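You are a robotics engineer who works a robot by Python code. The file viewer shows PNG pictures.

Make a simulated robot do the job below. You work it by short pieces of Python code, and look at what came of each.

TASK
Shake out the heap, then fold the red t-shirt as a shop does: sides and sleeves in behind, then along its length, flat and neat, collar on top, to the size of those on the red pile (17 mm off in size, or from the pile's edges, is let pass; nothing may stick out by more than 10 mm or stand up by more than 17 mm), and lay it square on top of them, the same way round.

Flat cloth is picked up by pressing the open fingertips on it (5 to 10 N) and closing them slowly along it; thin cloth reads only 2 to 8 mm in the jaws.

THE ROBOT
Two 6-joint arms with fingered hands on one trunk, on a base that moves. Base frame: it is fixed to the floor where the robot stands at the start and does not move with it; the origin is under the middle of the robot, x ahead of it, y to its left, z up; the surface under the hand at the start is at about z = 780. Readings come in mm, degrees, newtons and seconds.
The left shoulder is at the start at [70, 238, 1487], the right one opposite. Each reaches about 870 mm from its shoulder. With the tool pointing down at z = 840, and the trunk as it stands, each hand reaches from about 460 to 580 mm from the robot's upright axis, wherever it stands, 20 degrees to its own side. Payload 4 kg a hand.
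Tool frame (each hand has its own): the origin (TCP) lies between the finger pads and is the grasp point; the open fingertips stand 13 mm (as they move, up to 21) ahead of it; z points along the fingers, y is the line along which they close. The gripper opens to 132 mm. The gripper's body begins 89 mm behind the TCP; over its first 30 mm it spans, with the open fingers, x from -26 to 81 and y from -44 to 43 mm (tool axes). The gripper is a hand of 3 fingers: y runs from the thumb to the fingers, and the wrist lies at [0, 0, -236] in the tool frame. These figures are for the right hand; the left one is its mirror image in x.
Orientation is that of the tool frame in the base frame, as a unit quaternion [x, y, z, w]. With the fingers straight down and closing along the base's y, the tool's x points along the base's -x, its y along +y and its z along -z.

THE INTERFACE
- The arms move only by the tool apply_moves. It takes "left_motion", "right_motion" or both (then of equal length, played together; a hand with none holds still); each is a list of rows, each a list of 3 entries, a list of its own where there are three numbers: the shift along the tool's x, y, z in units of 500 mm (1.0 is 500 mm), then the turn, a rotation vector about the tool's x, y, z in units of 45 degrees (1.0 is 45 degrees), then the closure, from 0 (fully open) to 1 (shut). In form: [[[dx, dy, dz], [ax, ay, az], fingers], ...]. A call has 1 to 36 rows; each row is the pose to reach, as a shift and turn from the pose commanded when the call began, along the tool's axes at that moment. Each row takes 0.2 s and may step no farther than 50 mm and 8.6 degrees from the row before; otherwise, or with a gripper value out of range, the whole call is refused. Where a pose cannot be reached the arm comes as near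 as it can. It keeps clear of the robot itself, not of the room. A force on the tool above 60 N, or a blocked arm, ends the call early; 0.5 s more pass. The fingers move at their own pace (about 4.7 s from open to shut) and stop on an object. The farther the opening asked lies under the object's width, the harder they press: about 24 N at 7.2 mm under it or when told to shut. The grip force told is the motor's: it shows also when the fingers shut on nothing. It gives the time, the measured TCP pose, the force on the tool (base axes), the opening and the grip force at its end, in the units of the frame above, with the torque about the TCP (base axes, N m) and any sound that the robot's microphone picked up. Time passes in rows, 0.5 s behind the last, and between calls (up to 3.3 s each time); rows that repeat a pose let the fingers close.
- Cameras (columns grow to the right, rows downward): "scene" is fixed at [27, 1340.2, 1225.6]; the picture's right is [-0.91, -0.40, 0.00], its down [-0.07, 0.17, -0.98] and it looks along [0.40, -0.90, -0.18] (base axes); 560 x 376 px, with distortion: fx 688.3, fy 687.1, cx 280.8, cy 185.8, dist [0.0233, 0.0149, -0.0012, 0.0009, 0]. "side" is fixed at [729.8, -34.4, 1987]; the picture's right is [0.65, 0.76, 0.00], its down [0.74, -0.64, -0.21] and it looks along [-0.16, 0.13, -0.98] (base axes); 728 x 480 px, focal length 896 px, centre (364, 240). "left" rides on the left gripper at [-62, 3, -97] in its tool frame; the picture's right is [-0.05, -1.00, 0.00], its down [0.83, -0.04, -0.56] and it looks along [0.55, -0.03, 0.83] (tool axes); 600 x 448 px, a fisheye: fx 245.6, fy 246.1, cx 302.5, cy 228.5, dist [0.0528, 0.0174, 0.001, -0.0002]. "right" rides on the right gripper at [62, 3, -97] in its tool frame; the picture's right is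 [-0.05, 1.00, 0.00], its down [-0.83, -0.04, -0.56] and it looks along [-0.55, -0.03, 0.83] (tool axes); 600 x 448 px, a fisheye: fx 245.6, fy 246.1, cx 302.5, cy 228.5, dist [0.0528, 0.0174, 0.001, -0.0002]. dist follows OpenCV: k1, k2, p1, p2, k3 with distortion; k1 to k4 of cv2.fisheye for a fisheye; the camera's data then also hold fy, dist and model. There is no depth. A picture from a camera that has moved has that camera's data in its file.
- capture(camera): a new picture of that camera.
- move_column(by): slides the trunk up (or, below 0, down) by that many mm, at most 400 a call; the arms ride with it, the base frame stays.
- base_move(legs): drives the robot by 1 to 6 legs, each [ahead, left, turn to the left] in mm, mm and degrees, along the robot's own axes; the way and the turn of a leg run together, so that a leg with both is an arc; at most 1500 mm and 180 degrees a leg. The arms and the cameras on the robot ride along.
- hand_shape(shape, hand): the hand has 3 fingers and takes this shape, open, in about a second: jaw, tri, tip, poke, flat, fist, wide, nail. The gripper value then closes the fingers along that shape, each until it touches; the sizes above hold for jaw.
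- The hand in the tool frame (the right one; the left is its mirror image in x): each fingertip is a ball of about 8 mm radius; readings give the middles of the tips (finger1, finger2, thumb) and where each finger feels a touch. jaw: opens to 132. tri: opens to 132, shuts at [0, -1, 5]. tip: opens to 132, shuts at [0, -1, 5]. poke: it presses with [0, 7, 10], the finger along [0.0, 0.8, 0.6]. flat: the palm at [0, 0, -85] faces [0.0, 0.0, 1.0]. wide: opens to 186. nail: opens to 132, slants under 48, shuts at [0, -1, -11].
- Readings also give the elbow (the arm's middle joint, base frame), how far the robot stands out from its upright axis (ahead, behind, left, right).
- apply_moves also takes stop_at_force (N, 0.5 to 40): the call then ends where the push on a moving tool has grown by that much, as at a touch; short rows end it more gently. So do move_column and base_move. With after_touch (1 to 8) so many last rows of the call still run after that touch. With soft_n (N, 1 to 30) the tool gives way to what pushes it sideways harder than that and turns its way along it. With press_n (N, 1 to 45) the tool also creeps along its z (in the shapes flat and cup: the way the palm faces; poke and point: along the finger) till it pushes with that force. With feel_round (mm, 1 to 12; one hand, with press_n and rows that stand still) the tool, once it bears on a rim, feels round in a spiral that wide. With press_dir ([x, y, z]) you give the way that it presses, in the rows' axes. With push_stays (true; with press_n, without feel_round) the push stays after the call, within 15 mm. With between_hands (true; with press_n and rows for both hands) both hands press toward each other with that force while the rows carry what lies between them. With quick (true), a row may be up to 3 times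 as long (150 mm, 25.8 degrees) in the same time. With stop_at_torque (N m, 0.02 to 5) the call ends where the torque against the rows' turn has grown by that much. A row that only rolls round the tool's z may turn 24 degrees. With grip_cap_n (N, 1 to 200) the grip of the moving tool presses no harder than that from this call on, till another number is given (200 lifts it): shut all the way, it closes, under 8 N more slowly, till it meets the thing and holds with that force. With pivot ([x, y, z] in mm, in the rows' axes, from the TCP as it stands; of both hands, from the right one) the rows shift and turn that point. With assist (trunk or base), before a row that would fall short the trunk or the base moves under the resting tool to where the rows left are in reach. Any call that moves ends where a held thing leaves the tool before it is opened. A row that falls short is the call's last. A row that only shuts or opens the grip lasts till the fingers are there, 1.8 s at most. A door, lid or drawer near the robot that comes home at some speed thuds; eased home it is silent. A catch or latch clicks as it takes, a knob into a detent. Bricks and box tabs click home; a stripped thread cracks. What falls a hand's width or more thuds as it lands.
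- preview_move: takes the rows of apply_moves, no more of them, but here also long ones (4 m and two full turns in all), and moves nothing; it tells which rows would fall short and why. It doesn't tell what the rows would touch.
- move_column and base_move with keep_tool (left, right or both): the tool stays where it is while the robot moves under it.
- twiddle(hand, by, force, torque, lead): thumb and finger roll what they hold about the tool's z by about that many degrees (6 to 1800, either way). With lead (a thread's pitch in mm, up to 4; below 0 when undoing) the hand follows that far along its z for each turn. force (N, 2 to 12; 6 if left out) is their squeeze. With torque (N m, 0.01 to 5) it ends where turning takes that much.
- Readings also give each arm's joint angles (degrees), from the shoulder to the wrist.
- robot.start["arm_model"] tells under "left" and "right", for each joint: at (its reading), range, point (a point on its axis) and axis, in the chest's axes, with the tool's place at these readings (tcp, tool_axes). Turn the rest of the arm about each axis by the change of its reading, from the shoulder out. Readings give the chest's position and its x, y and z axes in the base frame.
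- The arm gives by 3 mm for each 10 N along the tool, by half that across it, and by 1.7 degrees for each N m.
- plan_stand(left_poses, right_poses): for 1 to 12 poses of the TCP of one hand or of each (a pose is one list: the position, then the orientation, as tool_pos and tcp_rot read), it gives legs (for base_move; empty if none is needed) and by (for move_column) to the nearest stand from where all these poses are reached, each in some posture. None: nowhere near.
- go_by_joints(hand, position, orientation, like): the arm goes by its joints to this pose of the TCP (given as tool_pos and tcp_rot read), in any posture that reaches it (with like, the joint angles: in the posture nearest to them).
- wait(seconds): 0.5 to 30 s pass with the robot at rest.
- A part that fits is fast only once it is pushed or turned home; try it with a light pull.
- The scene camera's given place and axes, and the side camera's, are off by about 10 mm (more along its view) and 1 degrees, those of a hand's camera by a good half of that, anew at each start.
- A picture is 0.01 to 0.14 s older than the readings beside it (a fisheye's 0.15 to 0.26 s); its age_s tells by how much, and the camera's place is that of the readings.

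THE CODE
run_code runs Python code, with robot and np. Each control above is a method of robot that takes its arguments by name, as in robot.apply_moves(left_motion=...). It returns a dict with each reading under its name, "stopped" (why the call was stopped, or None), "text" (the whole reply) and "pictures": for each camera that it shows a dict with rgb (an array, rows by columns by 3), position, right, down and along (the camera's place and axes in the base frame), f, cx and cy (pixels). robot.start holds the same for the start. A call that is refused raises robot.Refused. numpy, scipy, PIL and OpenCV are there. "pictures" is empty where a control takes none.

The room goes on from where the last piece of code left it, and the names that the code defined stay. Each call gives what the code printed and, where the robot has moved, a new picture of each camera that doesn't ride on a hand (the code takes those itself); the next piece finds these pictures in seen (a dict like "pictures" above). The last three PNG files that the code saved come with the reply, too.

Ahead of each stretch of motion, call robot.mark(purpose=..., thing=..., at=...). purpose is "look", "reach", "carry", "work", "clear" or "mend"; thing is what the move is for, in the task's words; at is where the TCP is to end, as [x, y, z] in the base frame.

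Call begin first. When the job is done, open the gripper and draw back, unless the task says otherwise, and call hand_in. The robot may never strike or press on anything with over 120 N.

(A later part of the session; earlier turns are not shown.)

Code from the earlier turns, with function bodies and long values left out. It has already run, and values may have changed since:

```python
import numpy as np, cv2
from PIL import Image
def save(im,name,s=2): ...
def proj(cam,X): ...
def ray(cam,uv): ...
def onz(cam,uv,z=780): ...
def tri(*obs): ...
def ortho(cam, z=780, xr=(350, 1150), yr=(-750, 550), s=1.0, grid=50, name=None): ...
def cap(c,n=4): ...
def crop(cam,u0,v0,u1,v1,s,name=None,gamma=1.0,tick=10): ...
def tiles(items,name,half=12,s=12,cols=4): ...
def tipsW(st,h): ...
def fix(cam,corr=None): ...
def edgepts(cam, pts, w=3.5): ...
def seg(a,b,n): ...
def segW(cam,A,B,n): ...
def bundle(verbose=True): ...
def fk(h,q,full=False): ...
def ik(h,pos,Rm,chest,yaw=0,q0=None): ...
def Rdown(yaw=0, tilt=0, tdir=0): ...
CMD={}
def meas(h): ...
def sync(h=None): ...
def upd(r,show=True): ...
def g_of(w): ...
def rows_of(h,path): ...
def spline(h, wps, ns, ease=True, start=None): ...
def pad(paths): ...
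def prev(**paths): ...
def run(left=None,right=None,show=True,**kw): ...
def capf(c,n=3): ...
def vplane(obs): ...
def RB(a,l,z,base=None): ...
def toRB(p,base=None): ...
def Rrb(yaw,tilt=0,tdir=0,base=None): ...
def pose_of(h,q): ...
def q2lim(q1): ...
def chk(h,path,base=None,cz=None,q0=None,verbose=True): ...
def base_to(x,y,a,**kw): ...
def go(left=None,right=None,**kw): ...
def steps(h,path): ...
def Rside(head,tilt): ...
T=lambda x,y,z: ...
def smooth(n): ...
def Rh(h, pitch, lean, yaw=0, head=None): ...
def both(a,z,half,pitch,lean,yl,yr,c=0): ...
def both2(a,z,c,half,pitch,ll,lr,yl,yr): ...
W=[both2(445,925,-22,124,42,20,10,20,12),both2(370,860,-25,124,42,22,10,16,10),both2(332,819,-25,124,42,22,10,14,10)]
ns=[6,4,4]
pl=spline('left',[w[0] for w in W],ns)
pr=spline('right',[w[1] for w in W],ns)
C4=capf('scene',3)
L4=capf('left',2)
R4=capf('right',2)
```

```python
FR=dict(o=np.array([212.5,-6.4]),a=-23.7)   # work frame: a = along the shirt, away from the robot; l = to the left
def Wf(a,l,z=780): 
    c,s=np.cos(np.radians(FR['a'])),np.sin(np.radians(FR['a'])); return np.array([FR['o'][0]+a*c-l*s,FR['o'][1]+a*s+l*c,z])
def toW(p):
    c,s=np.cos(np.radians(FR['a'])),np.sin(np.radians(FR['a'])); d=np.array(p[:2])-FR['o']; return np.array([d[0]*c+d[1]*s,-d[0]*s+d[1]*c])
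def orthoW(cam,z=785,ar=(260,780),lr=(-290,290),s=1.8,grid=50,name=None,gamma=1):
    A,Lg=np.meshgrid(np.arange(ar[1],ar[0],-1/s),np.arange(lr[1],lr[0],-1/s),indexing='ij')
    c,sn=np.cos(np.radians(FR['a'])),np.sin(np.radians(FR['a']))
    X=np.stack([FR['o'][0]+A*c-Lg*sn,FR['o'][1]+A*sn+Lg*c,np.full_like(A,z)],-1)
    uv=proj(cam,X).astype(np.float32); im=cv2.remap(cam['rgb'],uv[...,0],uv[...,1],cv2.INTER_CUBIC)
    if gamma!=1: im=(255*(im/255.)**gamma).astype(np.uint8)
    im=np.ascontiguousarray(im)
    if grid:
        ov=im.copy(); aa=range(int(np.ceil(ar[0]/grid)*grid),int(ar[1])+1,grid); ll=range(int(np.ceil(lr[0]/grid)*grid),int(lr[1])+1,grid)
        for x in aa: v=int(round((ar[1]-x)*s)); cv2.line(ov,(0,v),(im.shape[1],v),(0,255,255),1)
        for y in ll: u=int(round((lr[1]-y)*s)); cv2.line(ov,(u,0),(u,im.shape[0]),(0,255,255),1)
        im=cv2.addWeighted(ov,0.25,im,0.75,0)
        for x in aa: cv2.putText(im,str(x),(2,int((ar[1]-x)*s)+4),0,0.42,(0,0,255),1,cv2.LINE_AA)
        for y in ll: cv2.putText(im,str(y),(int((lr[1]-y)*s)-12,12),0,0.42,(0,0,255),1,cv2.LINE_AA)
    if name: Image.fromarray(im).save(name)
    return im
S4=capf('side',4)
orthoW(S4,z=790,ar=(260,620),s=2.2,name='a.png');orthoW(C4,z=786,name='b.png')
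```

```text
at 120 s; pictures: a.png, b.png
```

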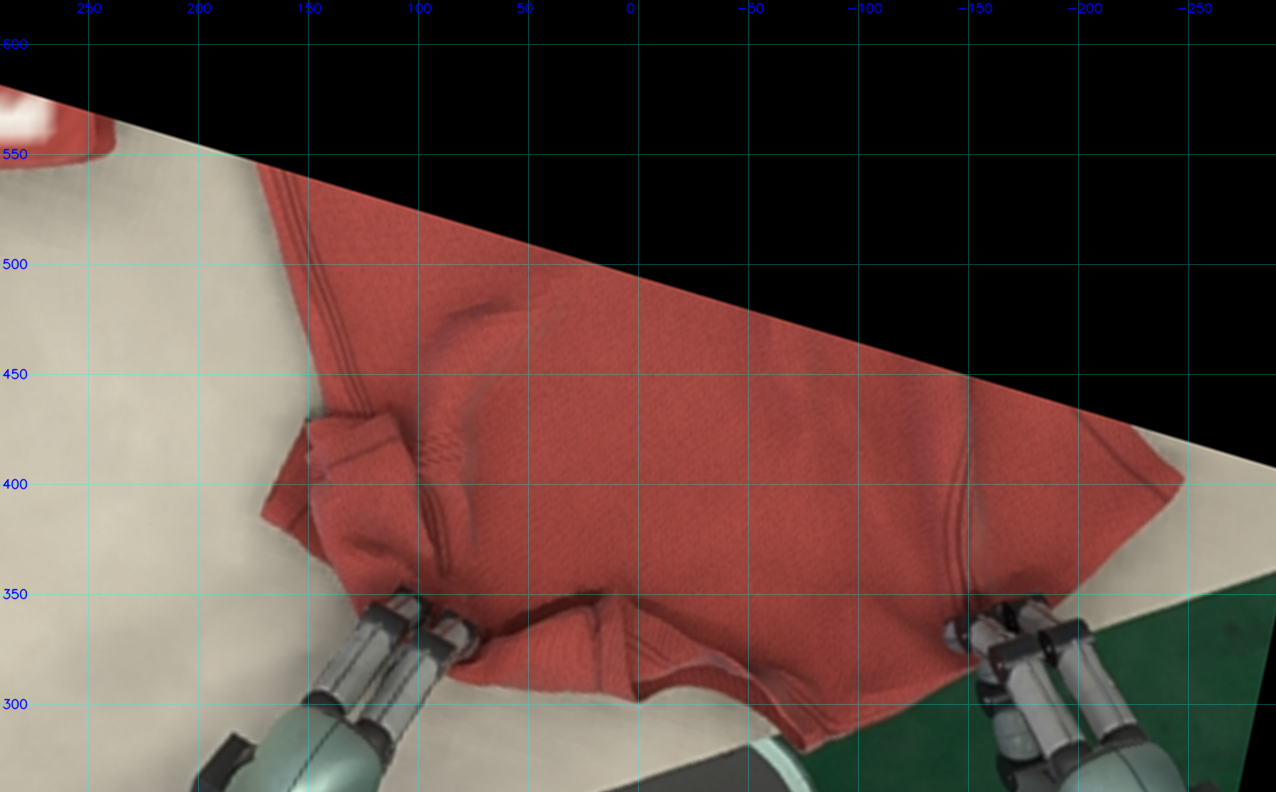

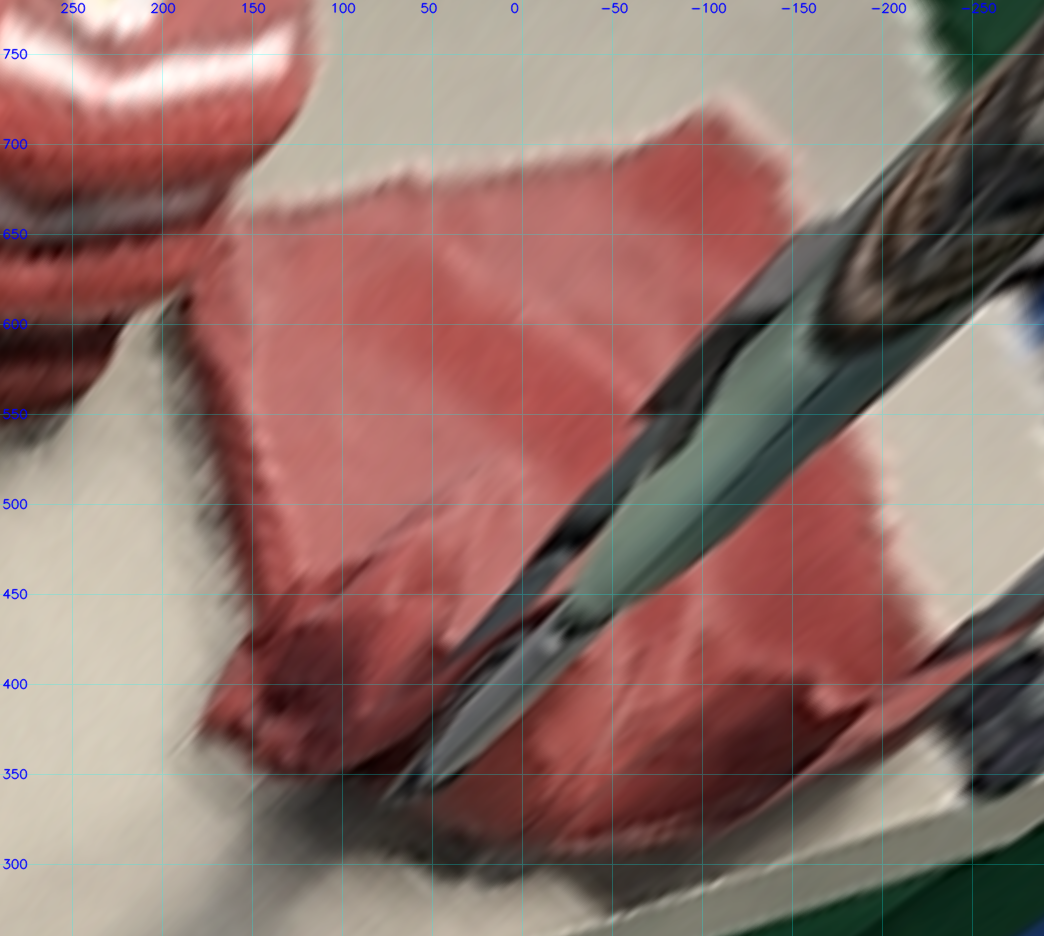

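```python
robot.mark(purpose='mend',thing='red t-shirt (lay it straight, clear of the pile)',at=RB(350,-158,819).tolist())
W=[both2(480,965,-25,123,42,20,8,20,10),both2(640,1120,-30,123,42,20,4,28,12),both2(715,1152,-52,123,42,22,2,30,10)]
ns=[6,6,6]
pl=spline('left',[w[0] for w in W],ns);pr=spline('right',[w[1] for w in W],ns)
chk('left',pl);chk('right',pr)
r=go(left=pl,right=pr)
C4=capf('scene',3);L4=capf('left',2);R4=capf('right',2);save(R4['rgb'],'a.png');save(L4['rgb'],'b.png');crop(C4,170,50,370,250,5,'c.png',gamma=.8)
```

```text
left maxerr 0.0 body margin 7.1 qmin [-24, -2, 0, 56, 35, -81, -65] qmax [45, 0, 0, 97, 56, -37, -31]
right maxerr 0.0 body margin 1.9 qmin [-29, -8, 0, 83, 5, -74, -49] qmax [31, -3, 0, 106, 41, -24, -10]
t 124.7 stopped: None base [212.6, -6.4, -23.7] chest [215.5, -6.3, 1486.9]
  left [897.0, -229.0, 1151.7] F [-1.4, 0.6, -0.5] w 5.0 gf 23.8 q [44, -2, 0, 58, 39, -78, -37]
  right [795.5, -453.7, 1152.0] F [-1.1, 0.0, -0.3] w 6.2 gf 24.4 q [31, -4, 0, 84, 5, -73, -10]
at 126 s; pictures: scene, side, a.png, b.png, c.png
```

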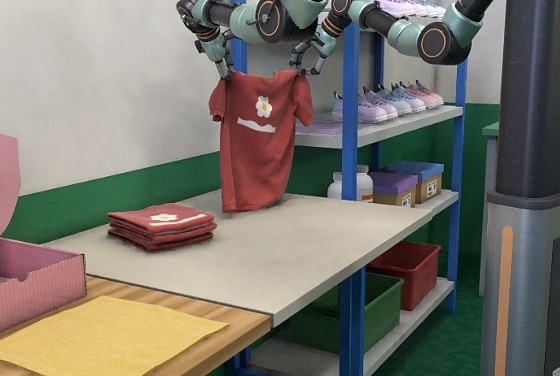

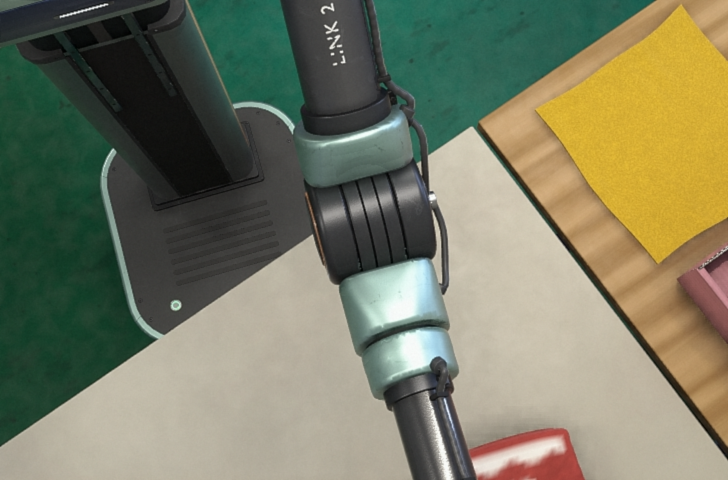

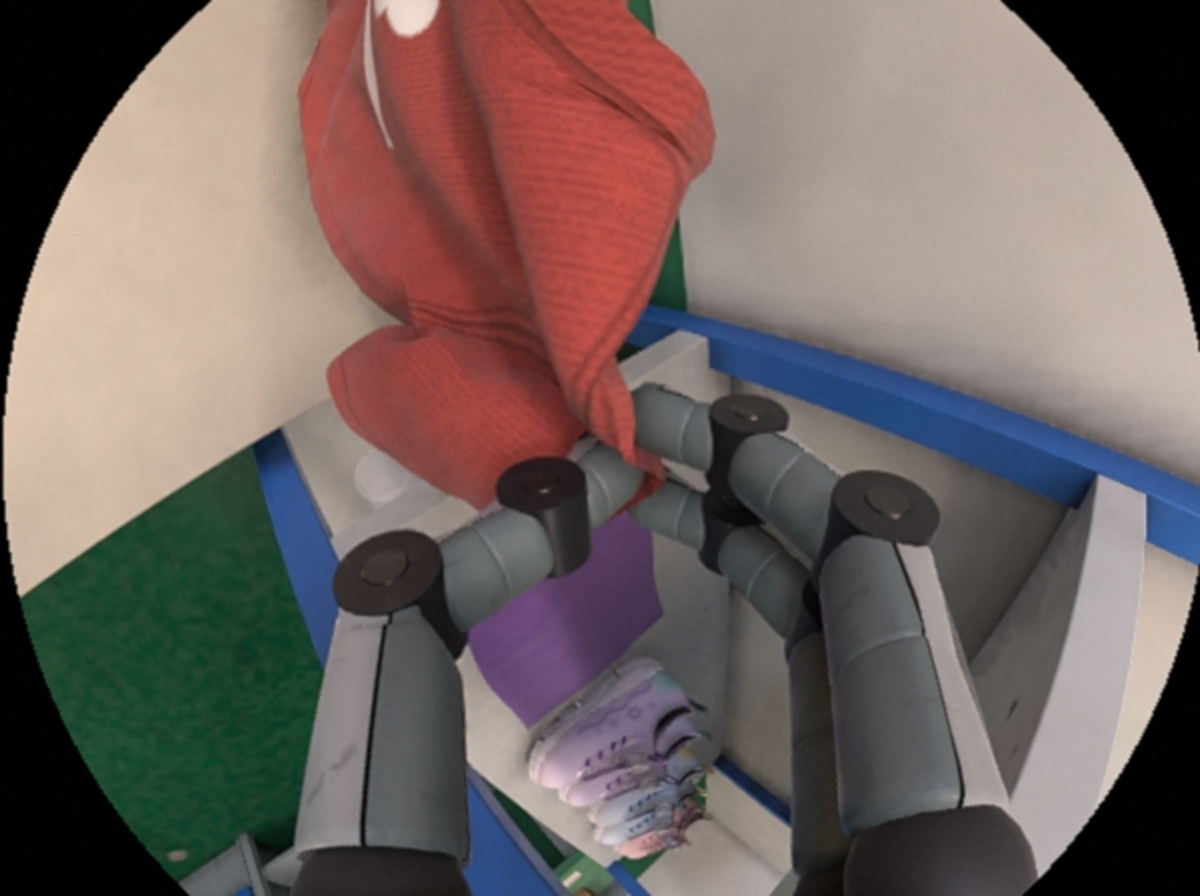

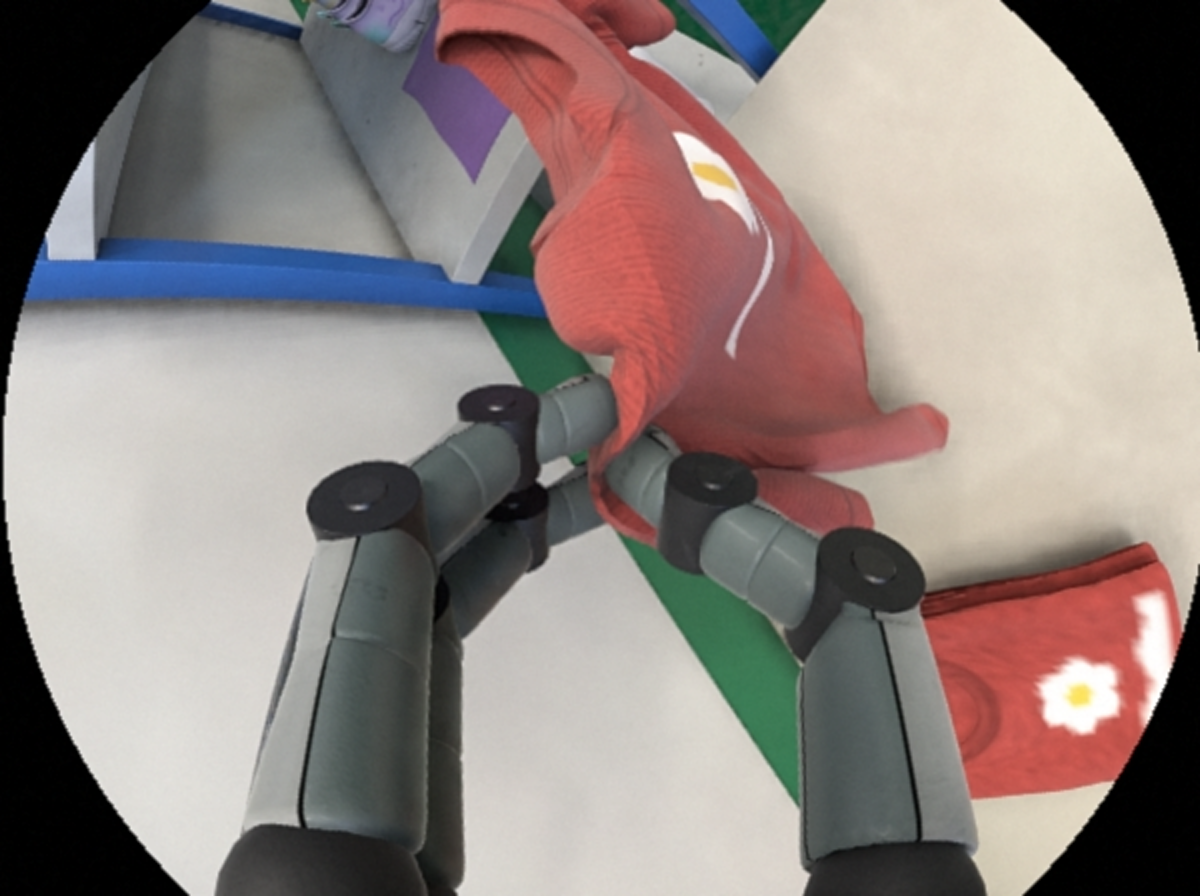

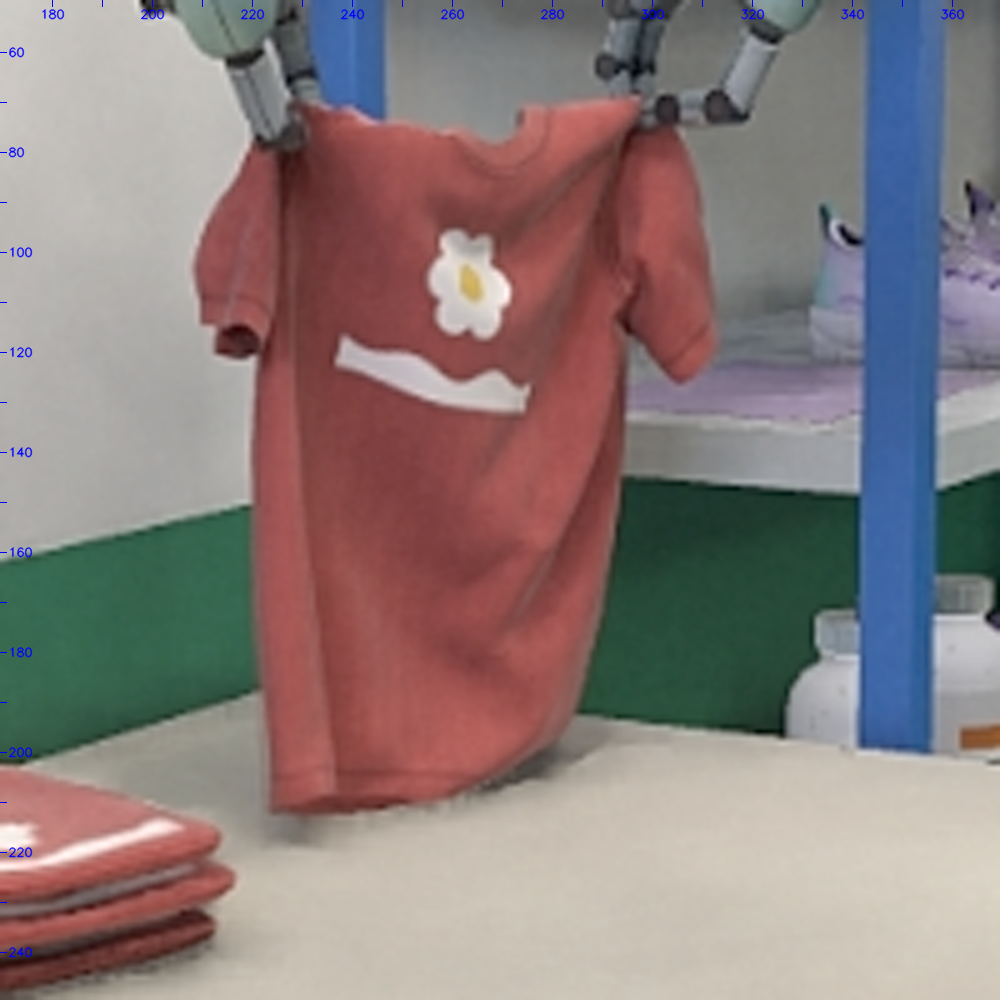

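```python
robot.mark(purpose='work',thing='red t-shirt (lay it flat, face down)',at=RB(348,-174,819).tolist())
sync()
W=[both2(665,1105,-60,123,42,22,2,30,10),both2(565,1015,-58,123,42,22,2,28,10),both2(455,915,-52,123,42,22,3,24,8),both2(385,858,-50,123,42,22,4,20,6),both2(348,818,-50,123,42,22,4,18,6)]
ns=[4,5,5,4,4]
pl=spline('left',[w[0] for w in W],ns);pr=spline('right',[w[1] for w in W],ns)
chk('left',pl);chk('right',pr)
r=go(left=pl,right=pr)
C4=capf('scene',3);S4=capf('side',3);L4=capf('left',2);crop(C4,190,150,430,280,6,'c.png',gamma=.8)
orthoW(S4,z=790,ar=(260,620),lr=(-320,260),s=2.2,name='a.png');save(L4['rgb'],'b.png')
```

```text
left maxerr 0.0 body margin 4.8 qmin [-20, -5, 0, 57, 37, -78, -68] qmax [44, -2, 0, 88, 54, -39, -38]
right maxerr 0.0 body margin 3.9 qmin [-28, -6, 0, 83, 5, -72, -30] qmax [30, -3, 0, 101, 22, -17, -10]
t 131.5 stopped: None base [212.5, -6.4, -23.7] chest [211.4, -4.7, 1486.9]
  left [559.0, -79.3, 819.7] F [-1.2, 0.3, -0.3] w 5.0 gf 24.1 q [-20, -5, 0, 78, 54, -39, -68]
  right [463.1, -305.6, 817.6] F [-1.5, -0.1, 0.0] w 6.2 gf 24.5 q [-28, -5, 0, 84, 23, -17, -31]
at 132 s; pictures: scene, side, c.png, a.png, b.png
```

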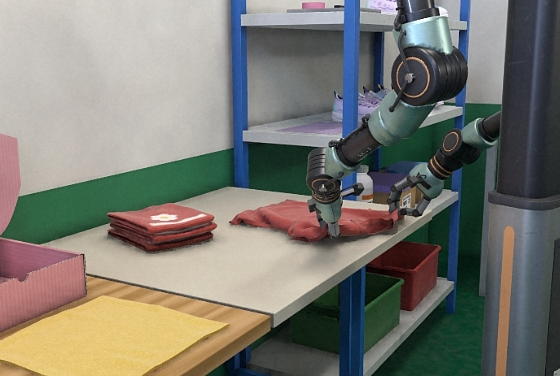

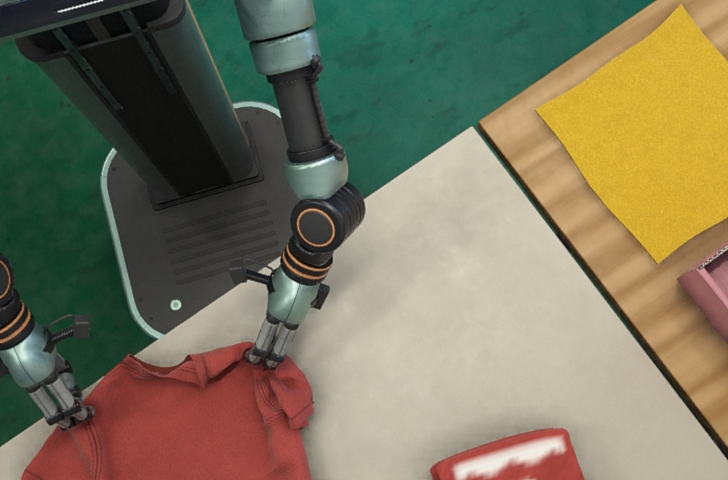

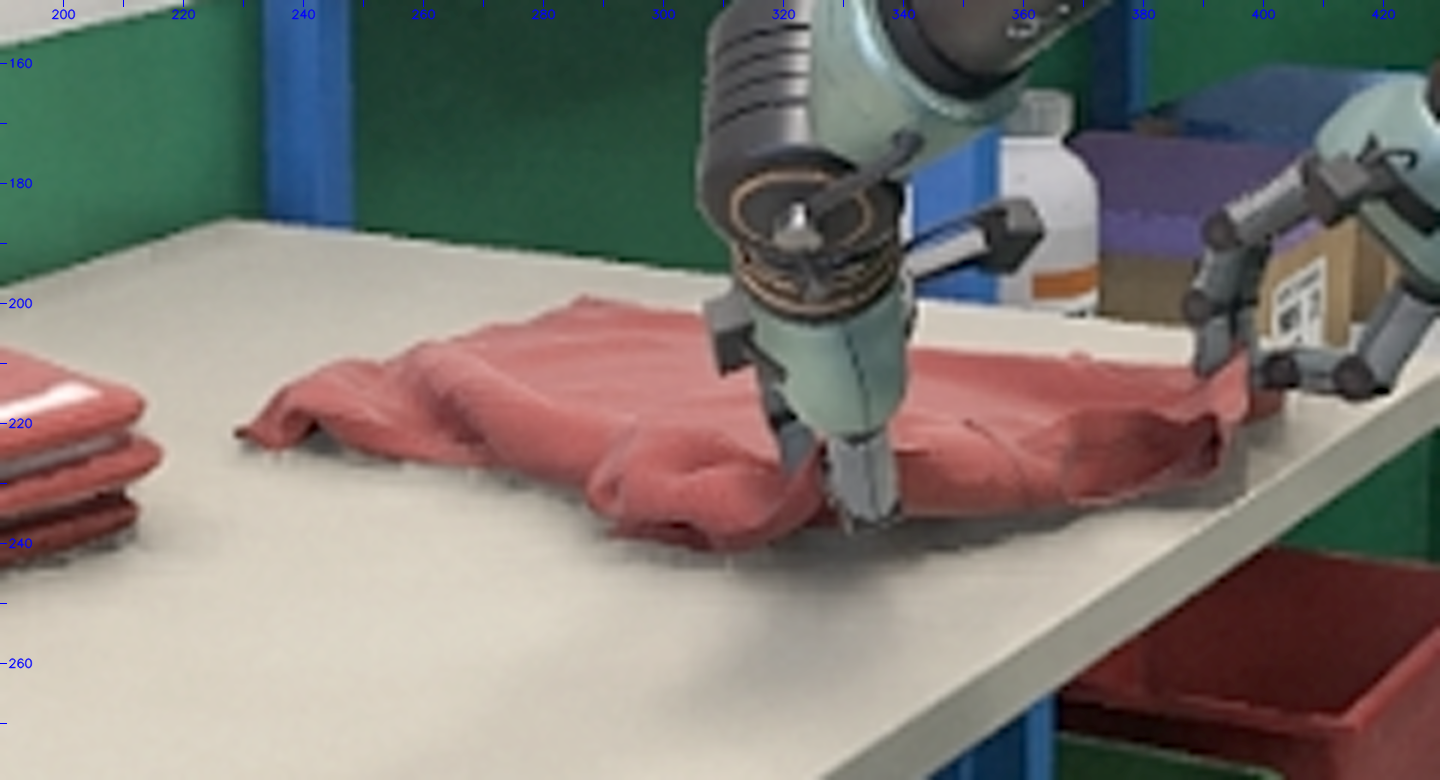

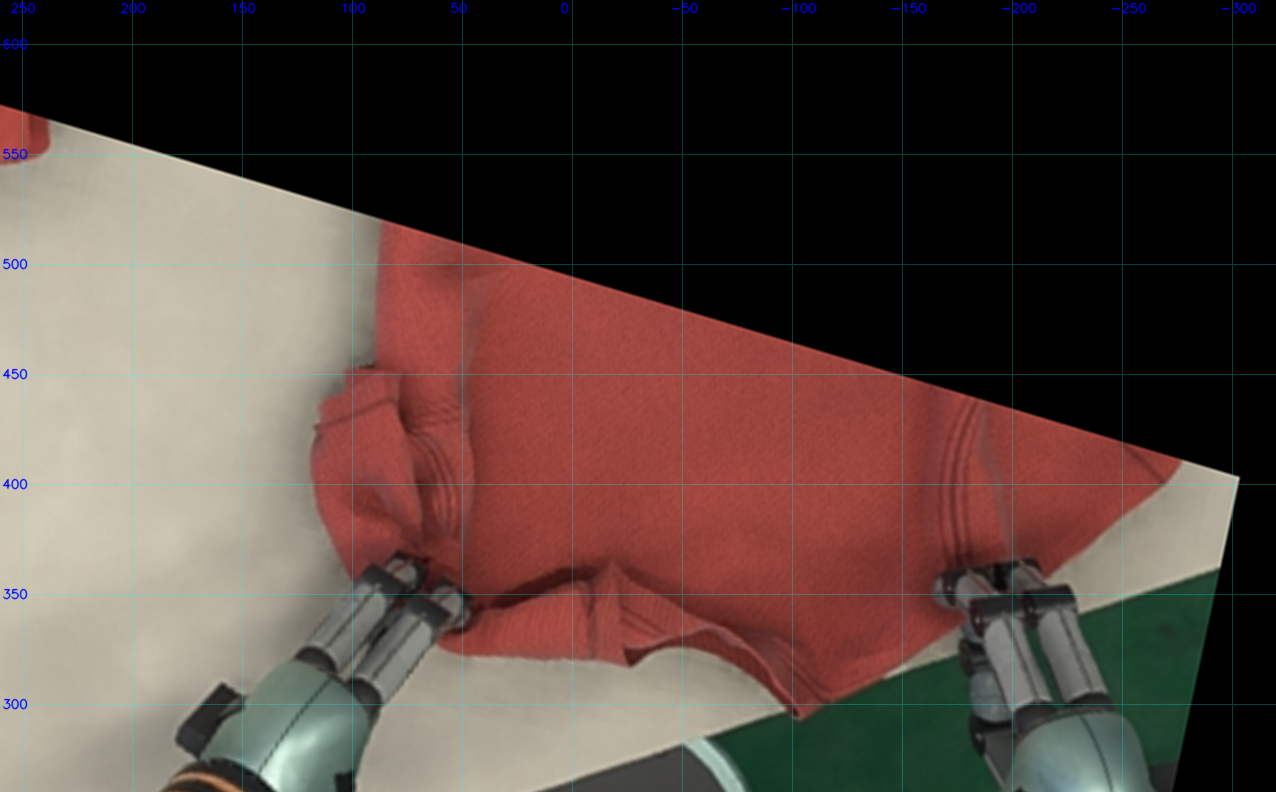

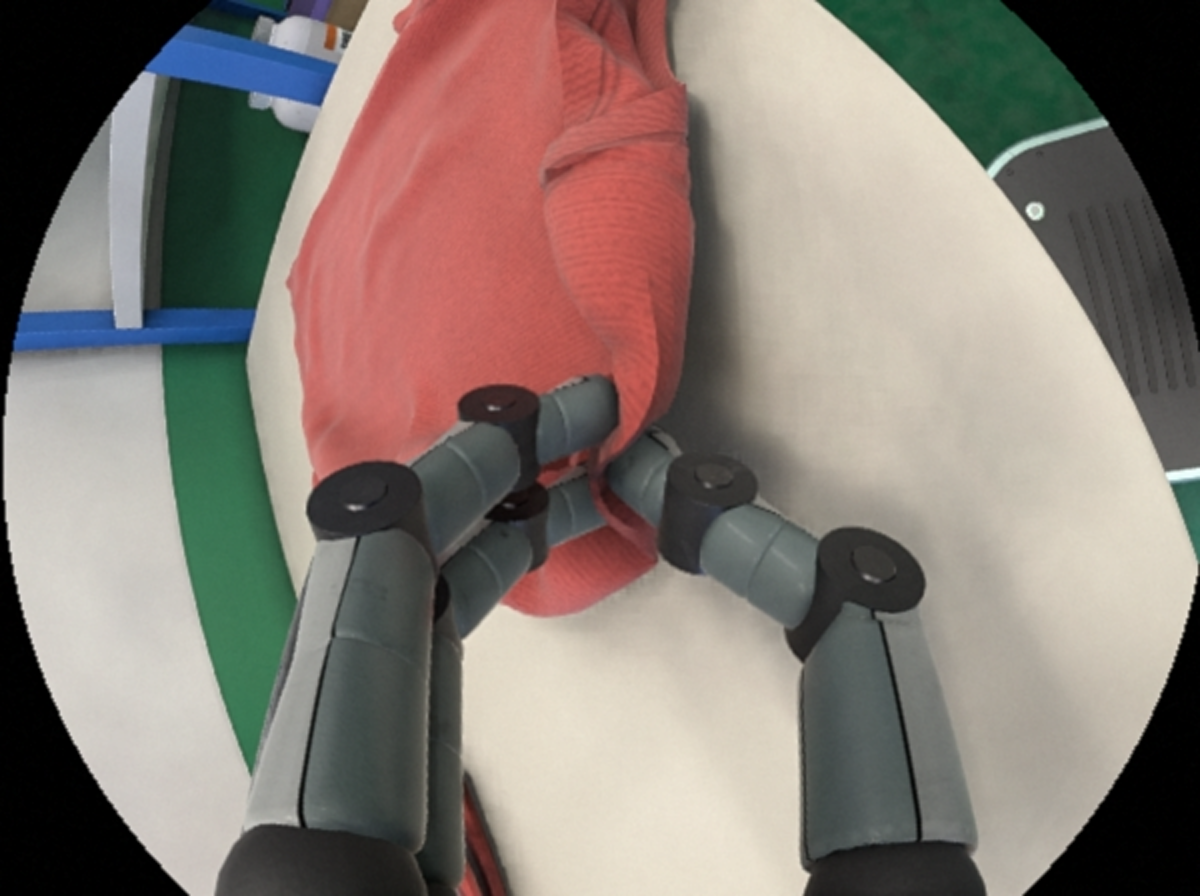

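```python
robot.mark(purpose='clear',thing='red t-shirt (left shoulder)',at=Wf(400,150,930).tolist())
sync()
p0,R0=CMD['left']
def dW(da,dl,dz=0): return Wf(da,dl,dz)-Wf(0,0,0)
pl=[(p0+dW(a,l,z),R0,g_of(w)) for a,l,z,w in [(-2,2,-2,8),(-3,3,-2,14),(-4,4,-1,20),(-6,5,0,26),(-10,7,1,30)]]
pl+=spline('left',[(p0+dW(-38,22,6),R0,g_of(34)),(p0+dW(-30,60,70),Rh('left',30,14,-40),g_of(40)),(Wf(390,160,935),Rrb(-160,10,-30),g_of(44))],[4,5,6],start=pl[-1])
chk('left',pl);print(steps('left',pl))
r=go(left=pl)
C4=capf('scene',3);S4=capf('side',3);L4=capf('left',4);crop(C4,190,150,430,280,6,'c.png',gamma=.8)
orthoW(S4,z=790,ar=(260,620),lr=(-320,260),s=2.2,name='a.png');orthoW(L4,z=788,lr=(-320,260),name='b.png')
```

```text
left maxerr 0.0 body margin -2.9 qmin [-27, -12, 0, 77, -7, -86, -73] qmax [-11, 2, 0, 108, 58, -39, -54]
(21.2, 7.2)
Traceback (most recent call last):
  File "code55", line 9, in <module>
    r=go(left=pl)
  File "code24", line 5, in go
    if 'every row is in reach' not in tx: raise RuntimeError(tx)
                                          ^^^^^^^^^^^^^^^^^^^^^^
RuntimeError: left hand would fall short: row 19, 20 (row 19: the arm would meet the robot's body; short by 14.0 mm and 5.0 degrees; no clear posture reaches the last pose from here; it does with the base -100.0 mm ahead and 0.0 to the left; it does with the tool turned by [-11.0, -10.0, 0.0] degrees about the base axes; with assist the robot looks for a place from which the rows are in reach)
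left fingertips at the last pose, as now bent (base frame): [[621.0, -24.0, 930.0], [645.0, -23.0, 934.0], [634.0, -12.0, 933.0]]
at 132 s; pictures: scene, side
```

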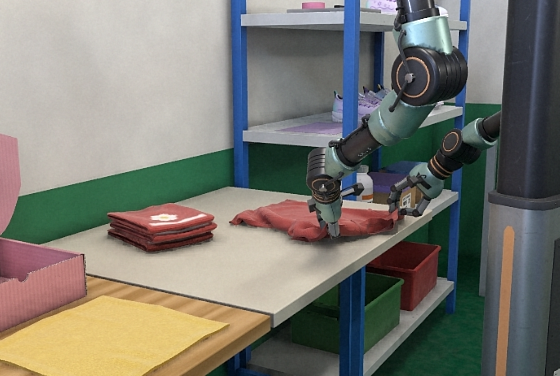

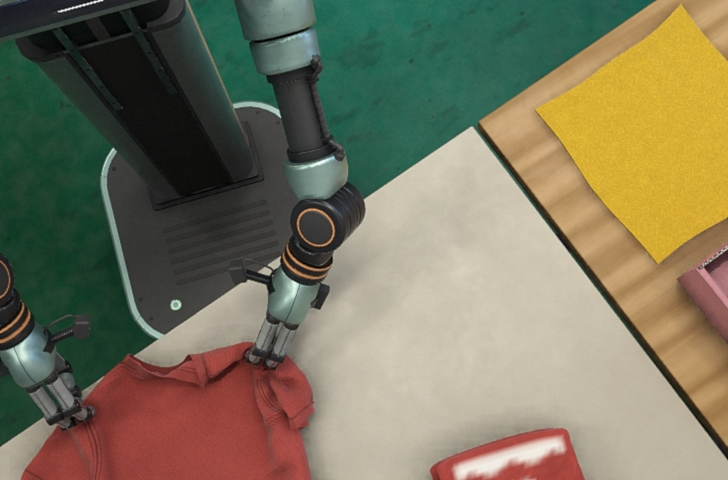

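```python
pl=pl[:5]
pl+=spline('left',[(p0+dW(-38,22,6),R0,g_of(34)),(p0+dW(-30,60,70),Rh('left',30,18,-40),g_of(40)),(Wf(390,150,935),Rrb(-175,20,-60),g_of(44))],[4,5,8],start=pl[-1])
chk('left',pl);print(steps('left',pl))
r=go(left=pl)
C4=capf('scene',3);S4=capf('side',3);L4=capf('left',4);crop(C4,190,150,430,280,6,'c.png',gamma=.8)
orthoW(S4,z=790,ar=(260,620),lr=(-320,260),s=2.2,name='a.png');orthoW(L4,z=788,lr=(-320,260),name='b.png')
```

```text
left maxerr 0.0 body margin 5.0 qmin [-27, -4, 0, 77, 14, -84, -86] qmax [-12, 5, 0, 106, 58, -39, -54]
(21.1, 6.3)
t 136.5 stopped: None base [212.6, -6.4, -23.7] chest [211.6, -4.7, 1486.9]
  left [630.1, -25.5, 934.6] F [-1.0, 0.6, 0.0] w 42.2 gf 0.2 q [-12, -4, 0, 105, 14, -83, -86]
  right [463.1, -306.0, 817.9] F [-1.4, 0.0, 0.0] w 6.2 gf 23.7 q [-28, -5, 0, 84, 23, -17, -31]
at 137 s; pictures: scene, side, c.png, a.png, b.png
```

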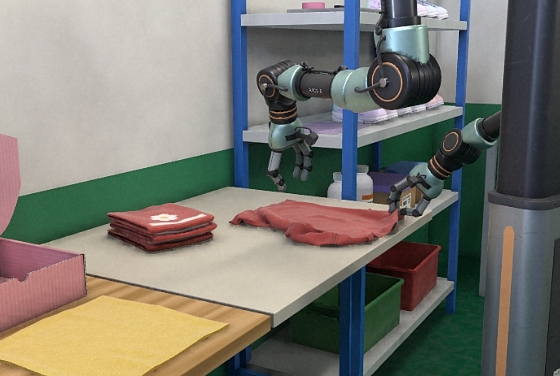

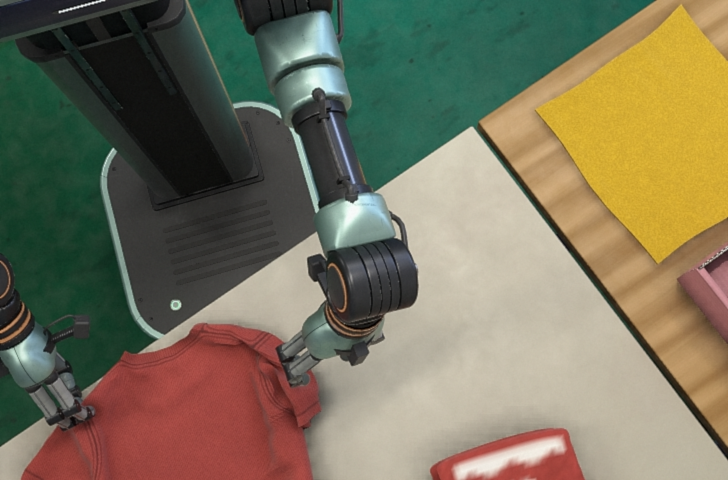

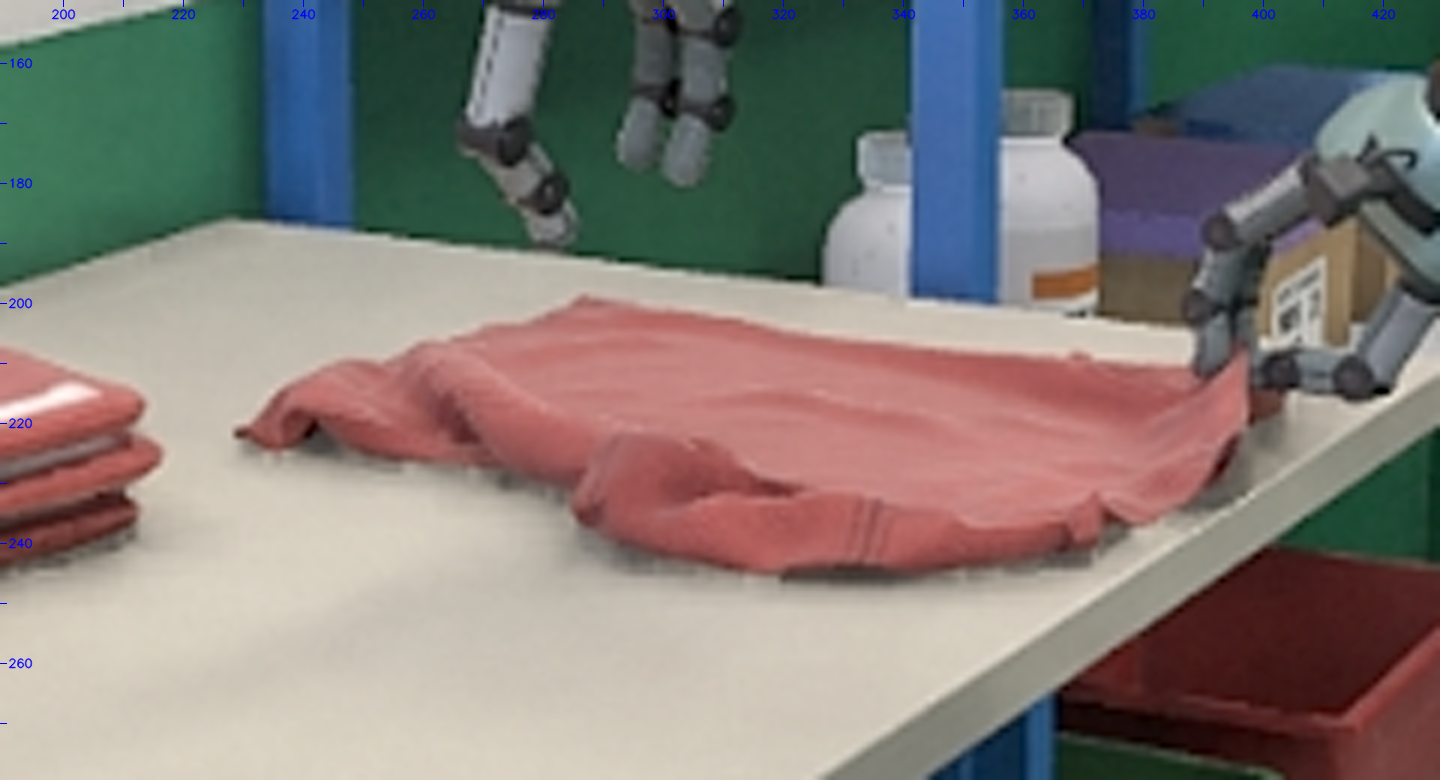

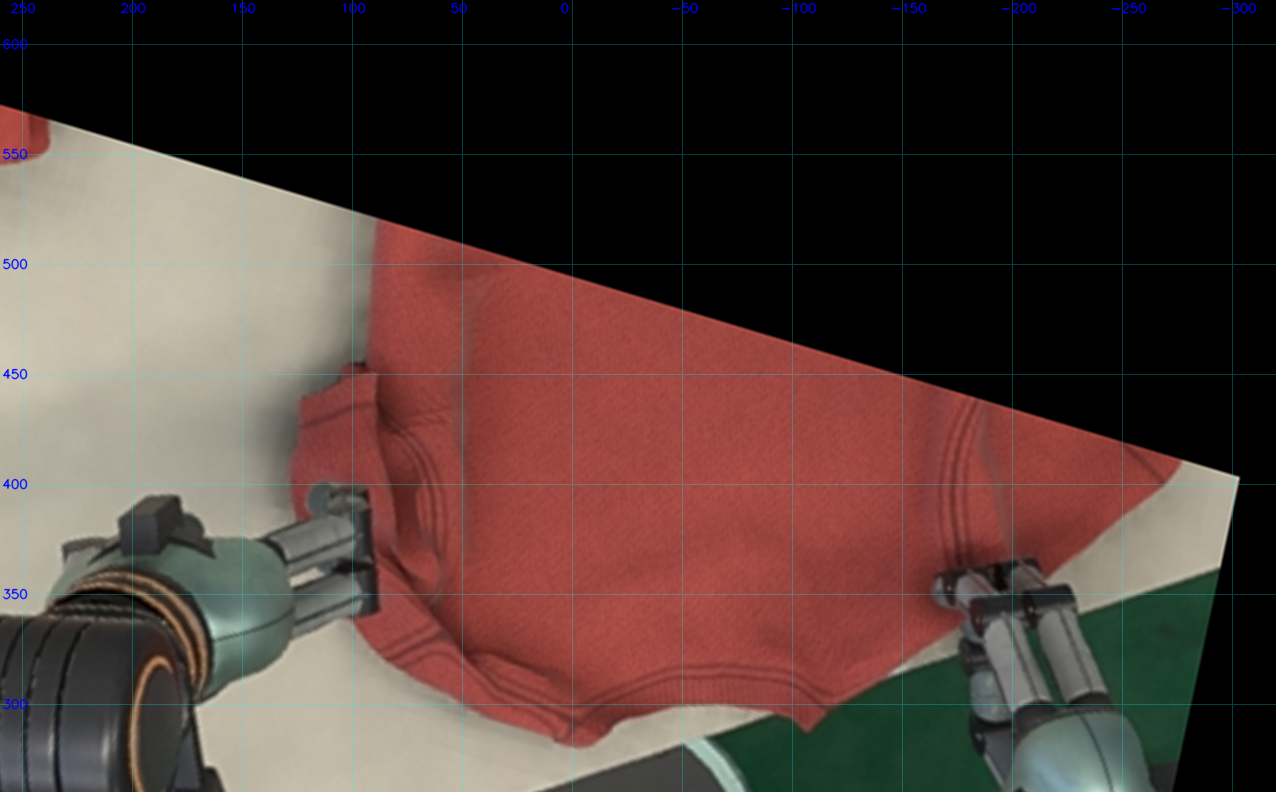

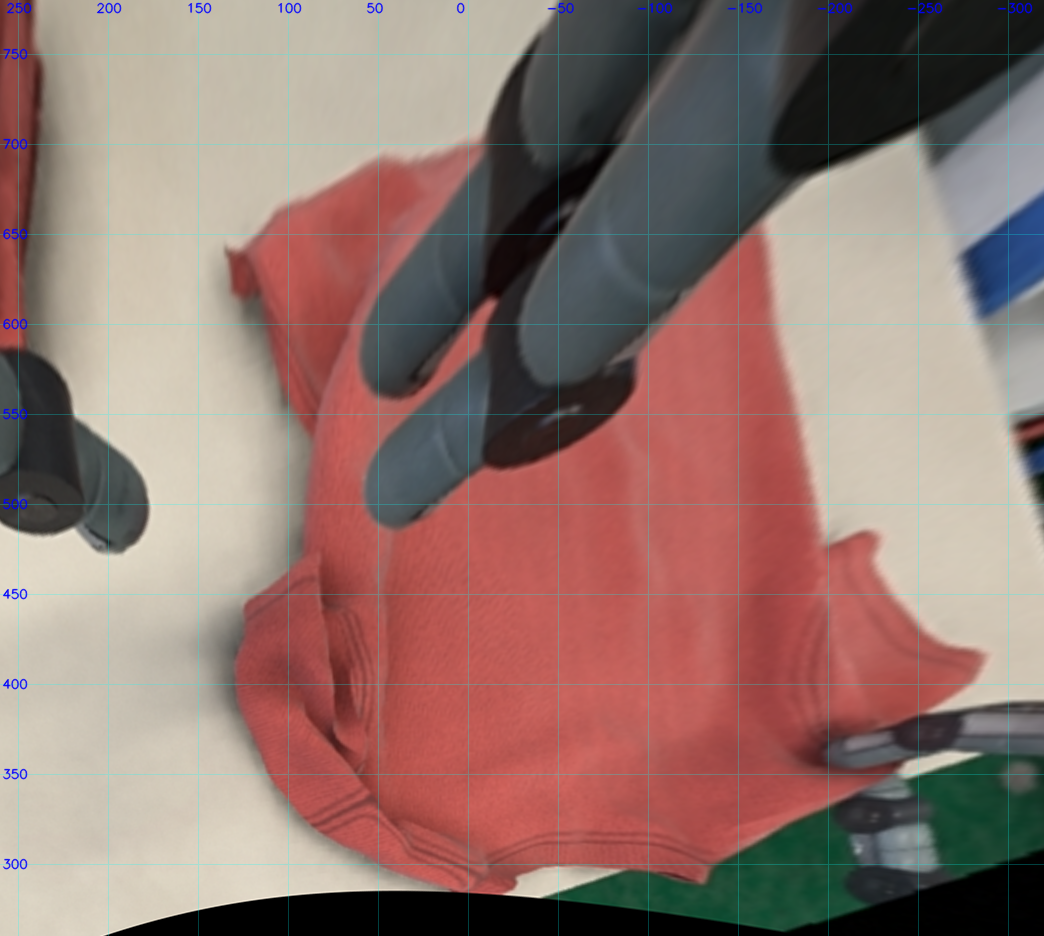

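```python
C4=capf('scene',8);L4=capf('left',5)
crop(C4,220,200,350,255,10,'a.png',gamma=.7);save(L4['rgb'],'b.png');crop(L4,230,60,380,230,6,'c.png',gamma=.8)
```

```text
at 137 s; pictures: a.png, b.png, c.png
```

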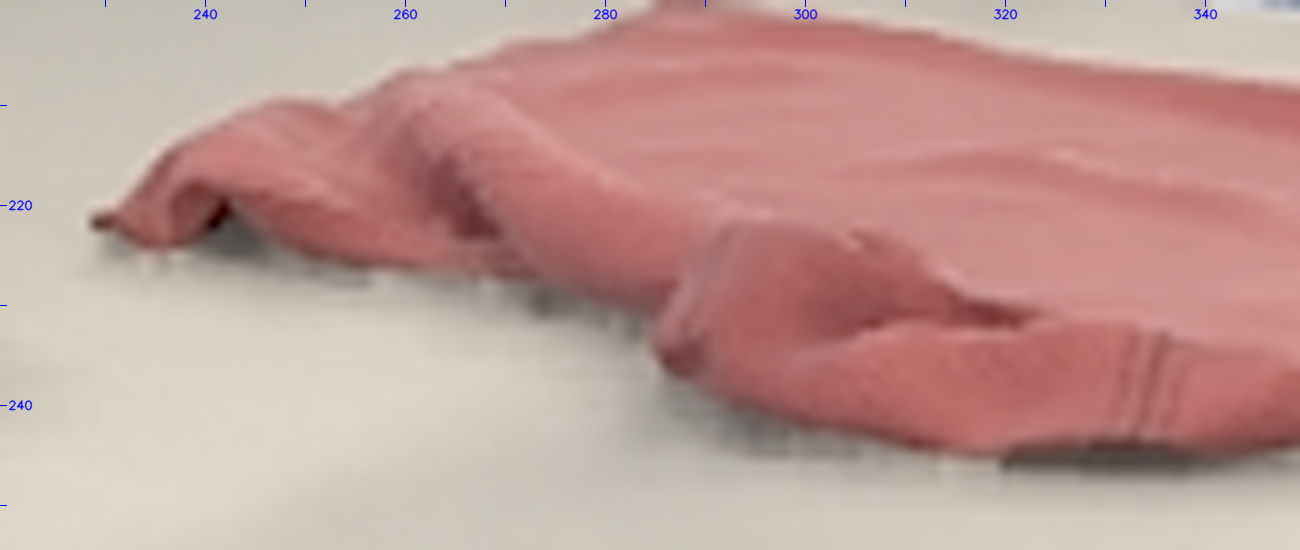

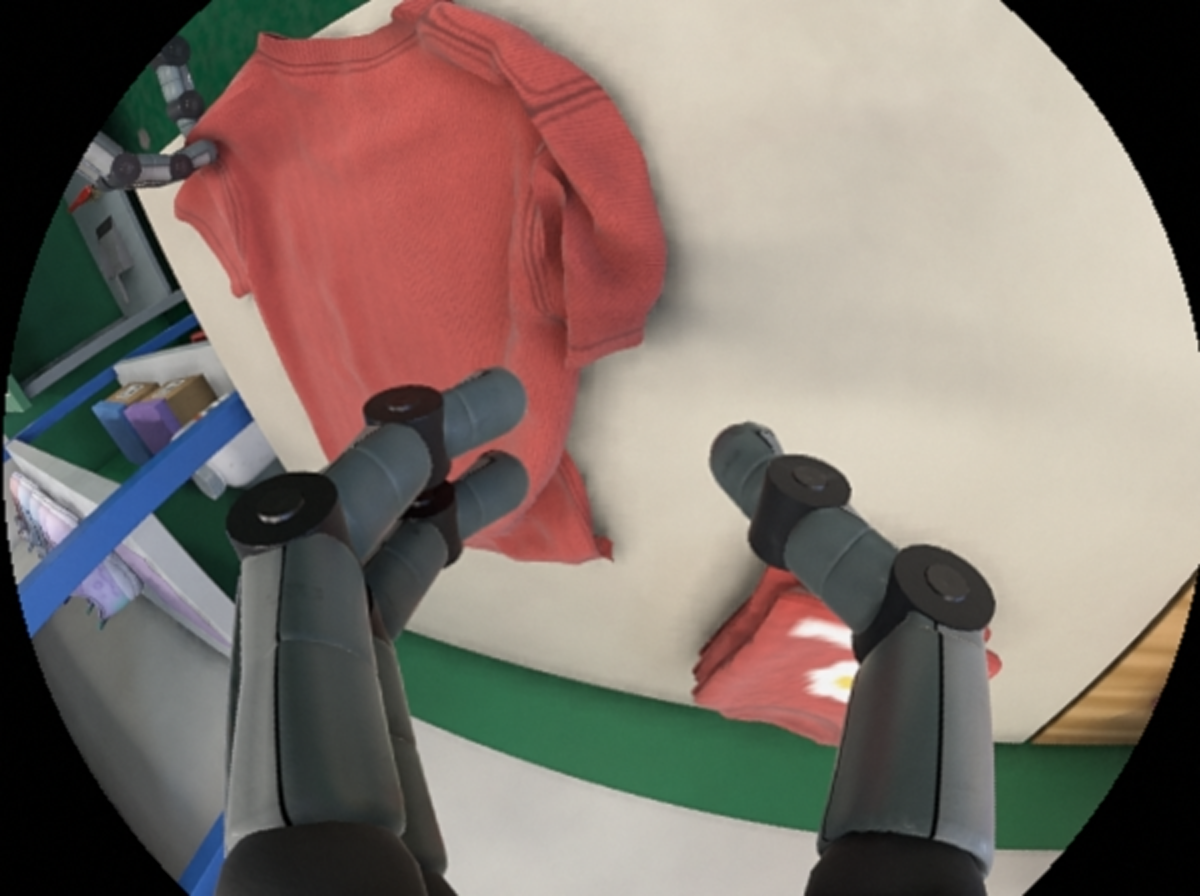

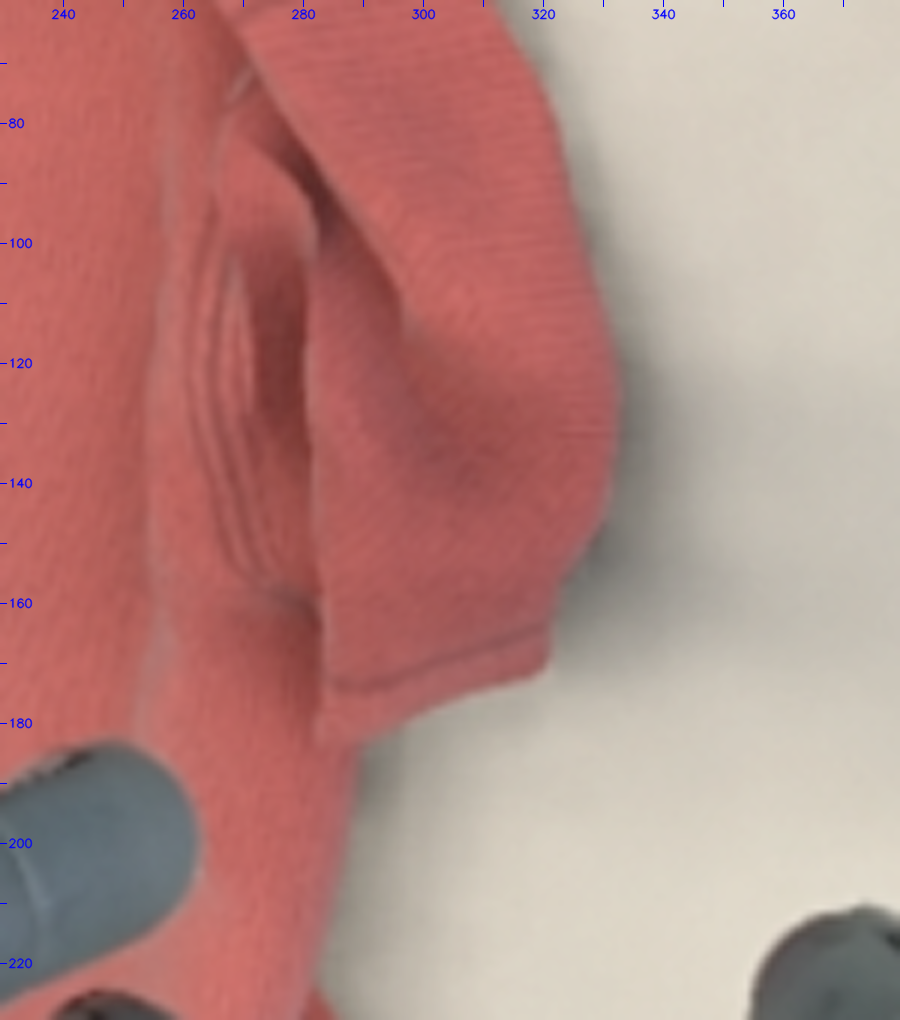

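```python
S4=capf('side',6);crop(S4,240,320,340,450,8,'a.png',gamma=.7)
for nm,obs in {'inner corner':[(L4,(283,183)),(C4,(290,222))],'outer corner':[(L4,(321,171)),(C4,(286,235))],'outer bulge':[(L4,(333,125)),(C4,(301,238))],
 'shoulder seam top':[(L4,(266,58)),(C4,(335,233))],'hem tip':[(L4,(306,280)),(C4,(229,221.5))],'hem2':[(L4,(305,270)),(C4,(236,223))],'pleat':[(L4,(283,226)),(C4,(271,226))]}.items():
    X,e=tri(*obs);print(nm,X.round(1),e,toW(X).round(),proj(S4,X).round())
```

```text
inner corner [ 665.4 -103.6  814.9] [0.1 0.1] [454.  93.] [300. 428.]
outer corner [663.6 -68.9 792.9] [3.2 3.2] [438. 124.] [321. 409.]
outer bulge [616.1 -44.5 797. ] [3.8 3.8] [385. 127.] [312. 369.]
shoulder seam top [545.3 -83.7 805.9] [0.9 0.9] [336.  63.] [254. 347.]
hem tip [ 851.2 -139.8  788.9] [1. 1.] [638. 135.] [373. 559.]
hem2 [ 828.3 -135.1  788.2] [0.5 0.5] [616. 130.] [364. 543.]
pleat [ 736.5 -140.8  790.1] [3.6 3.6] [534.  88.] [315. 489.]
at 137 s; pictures: a.png
```

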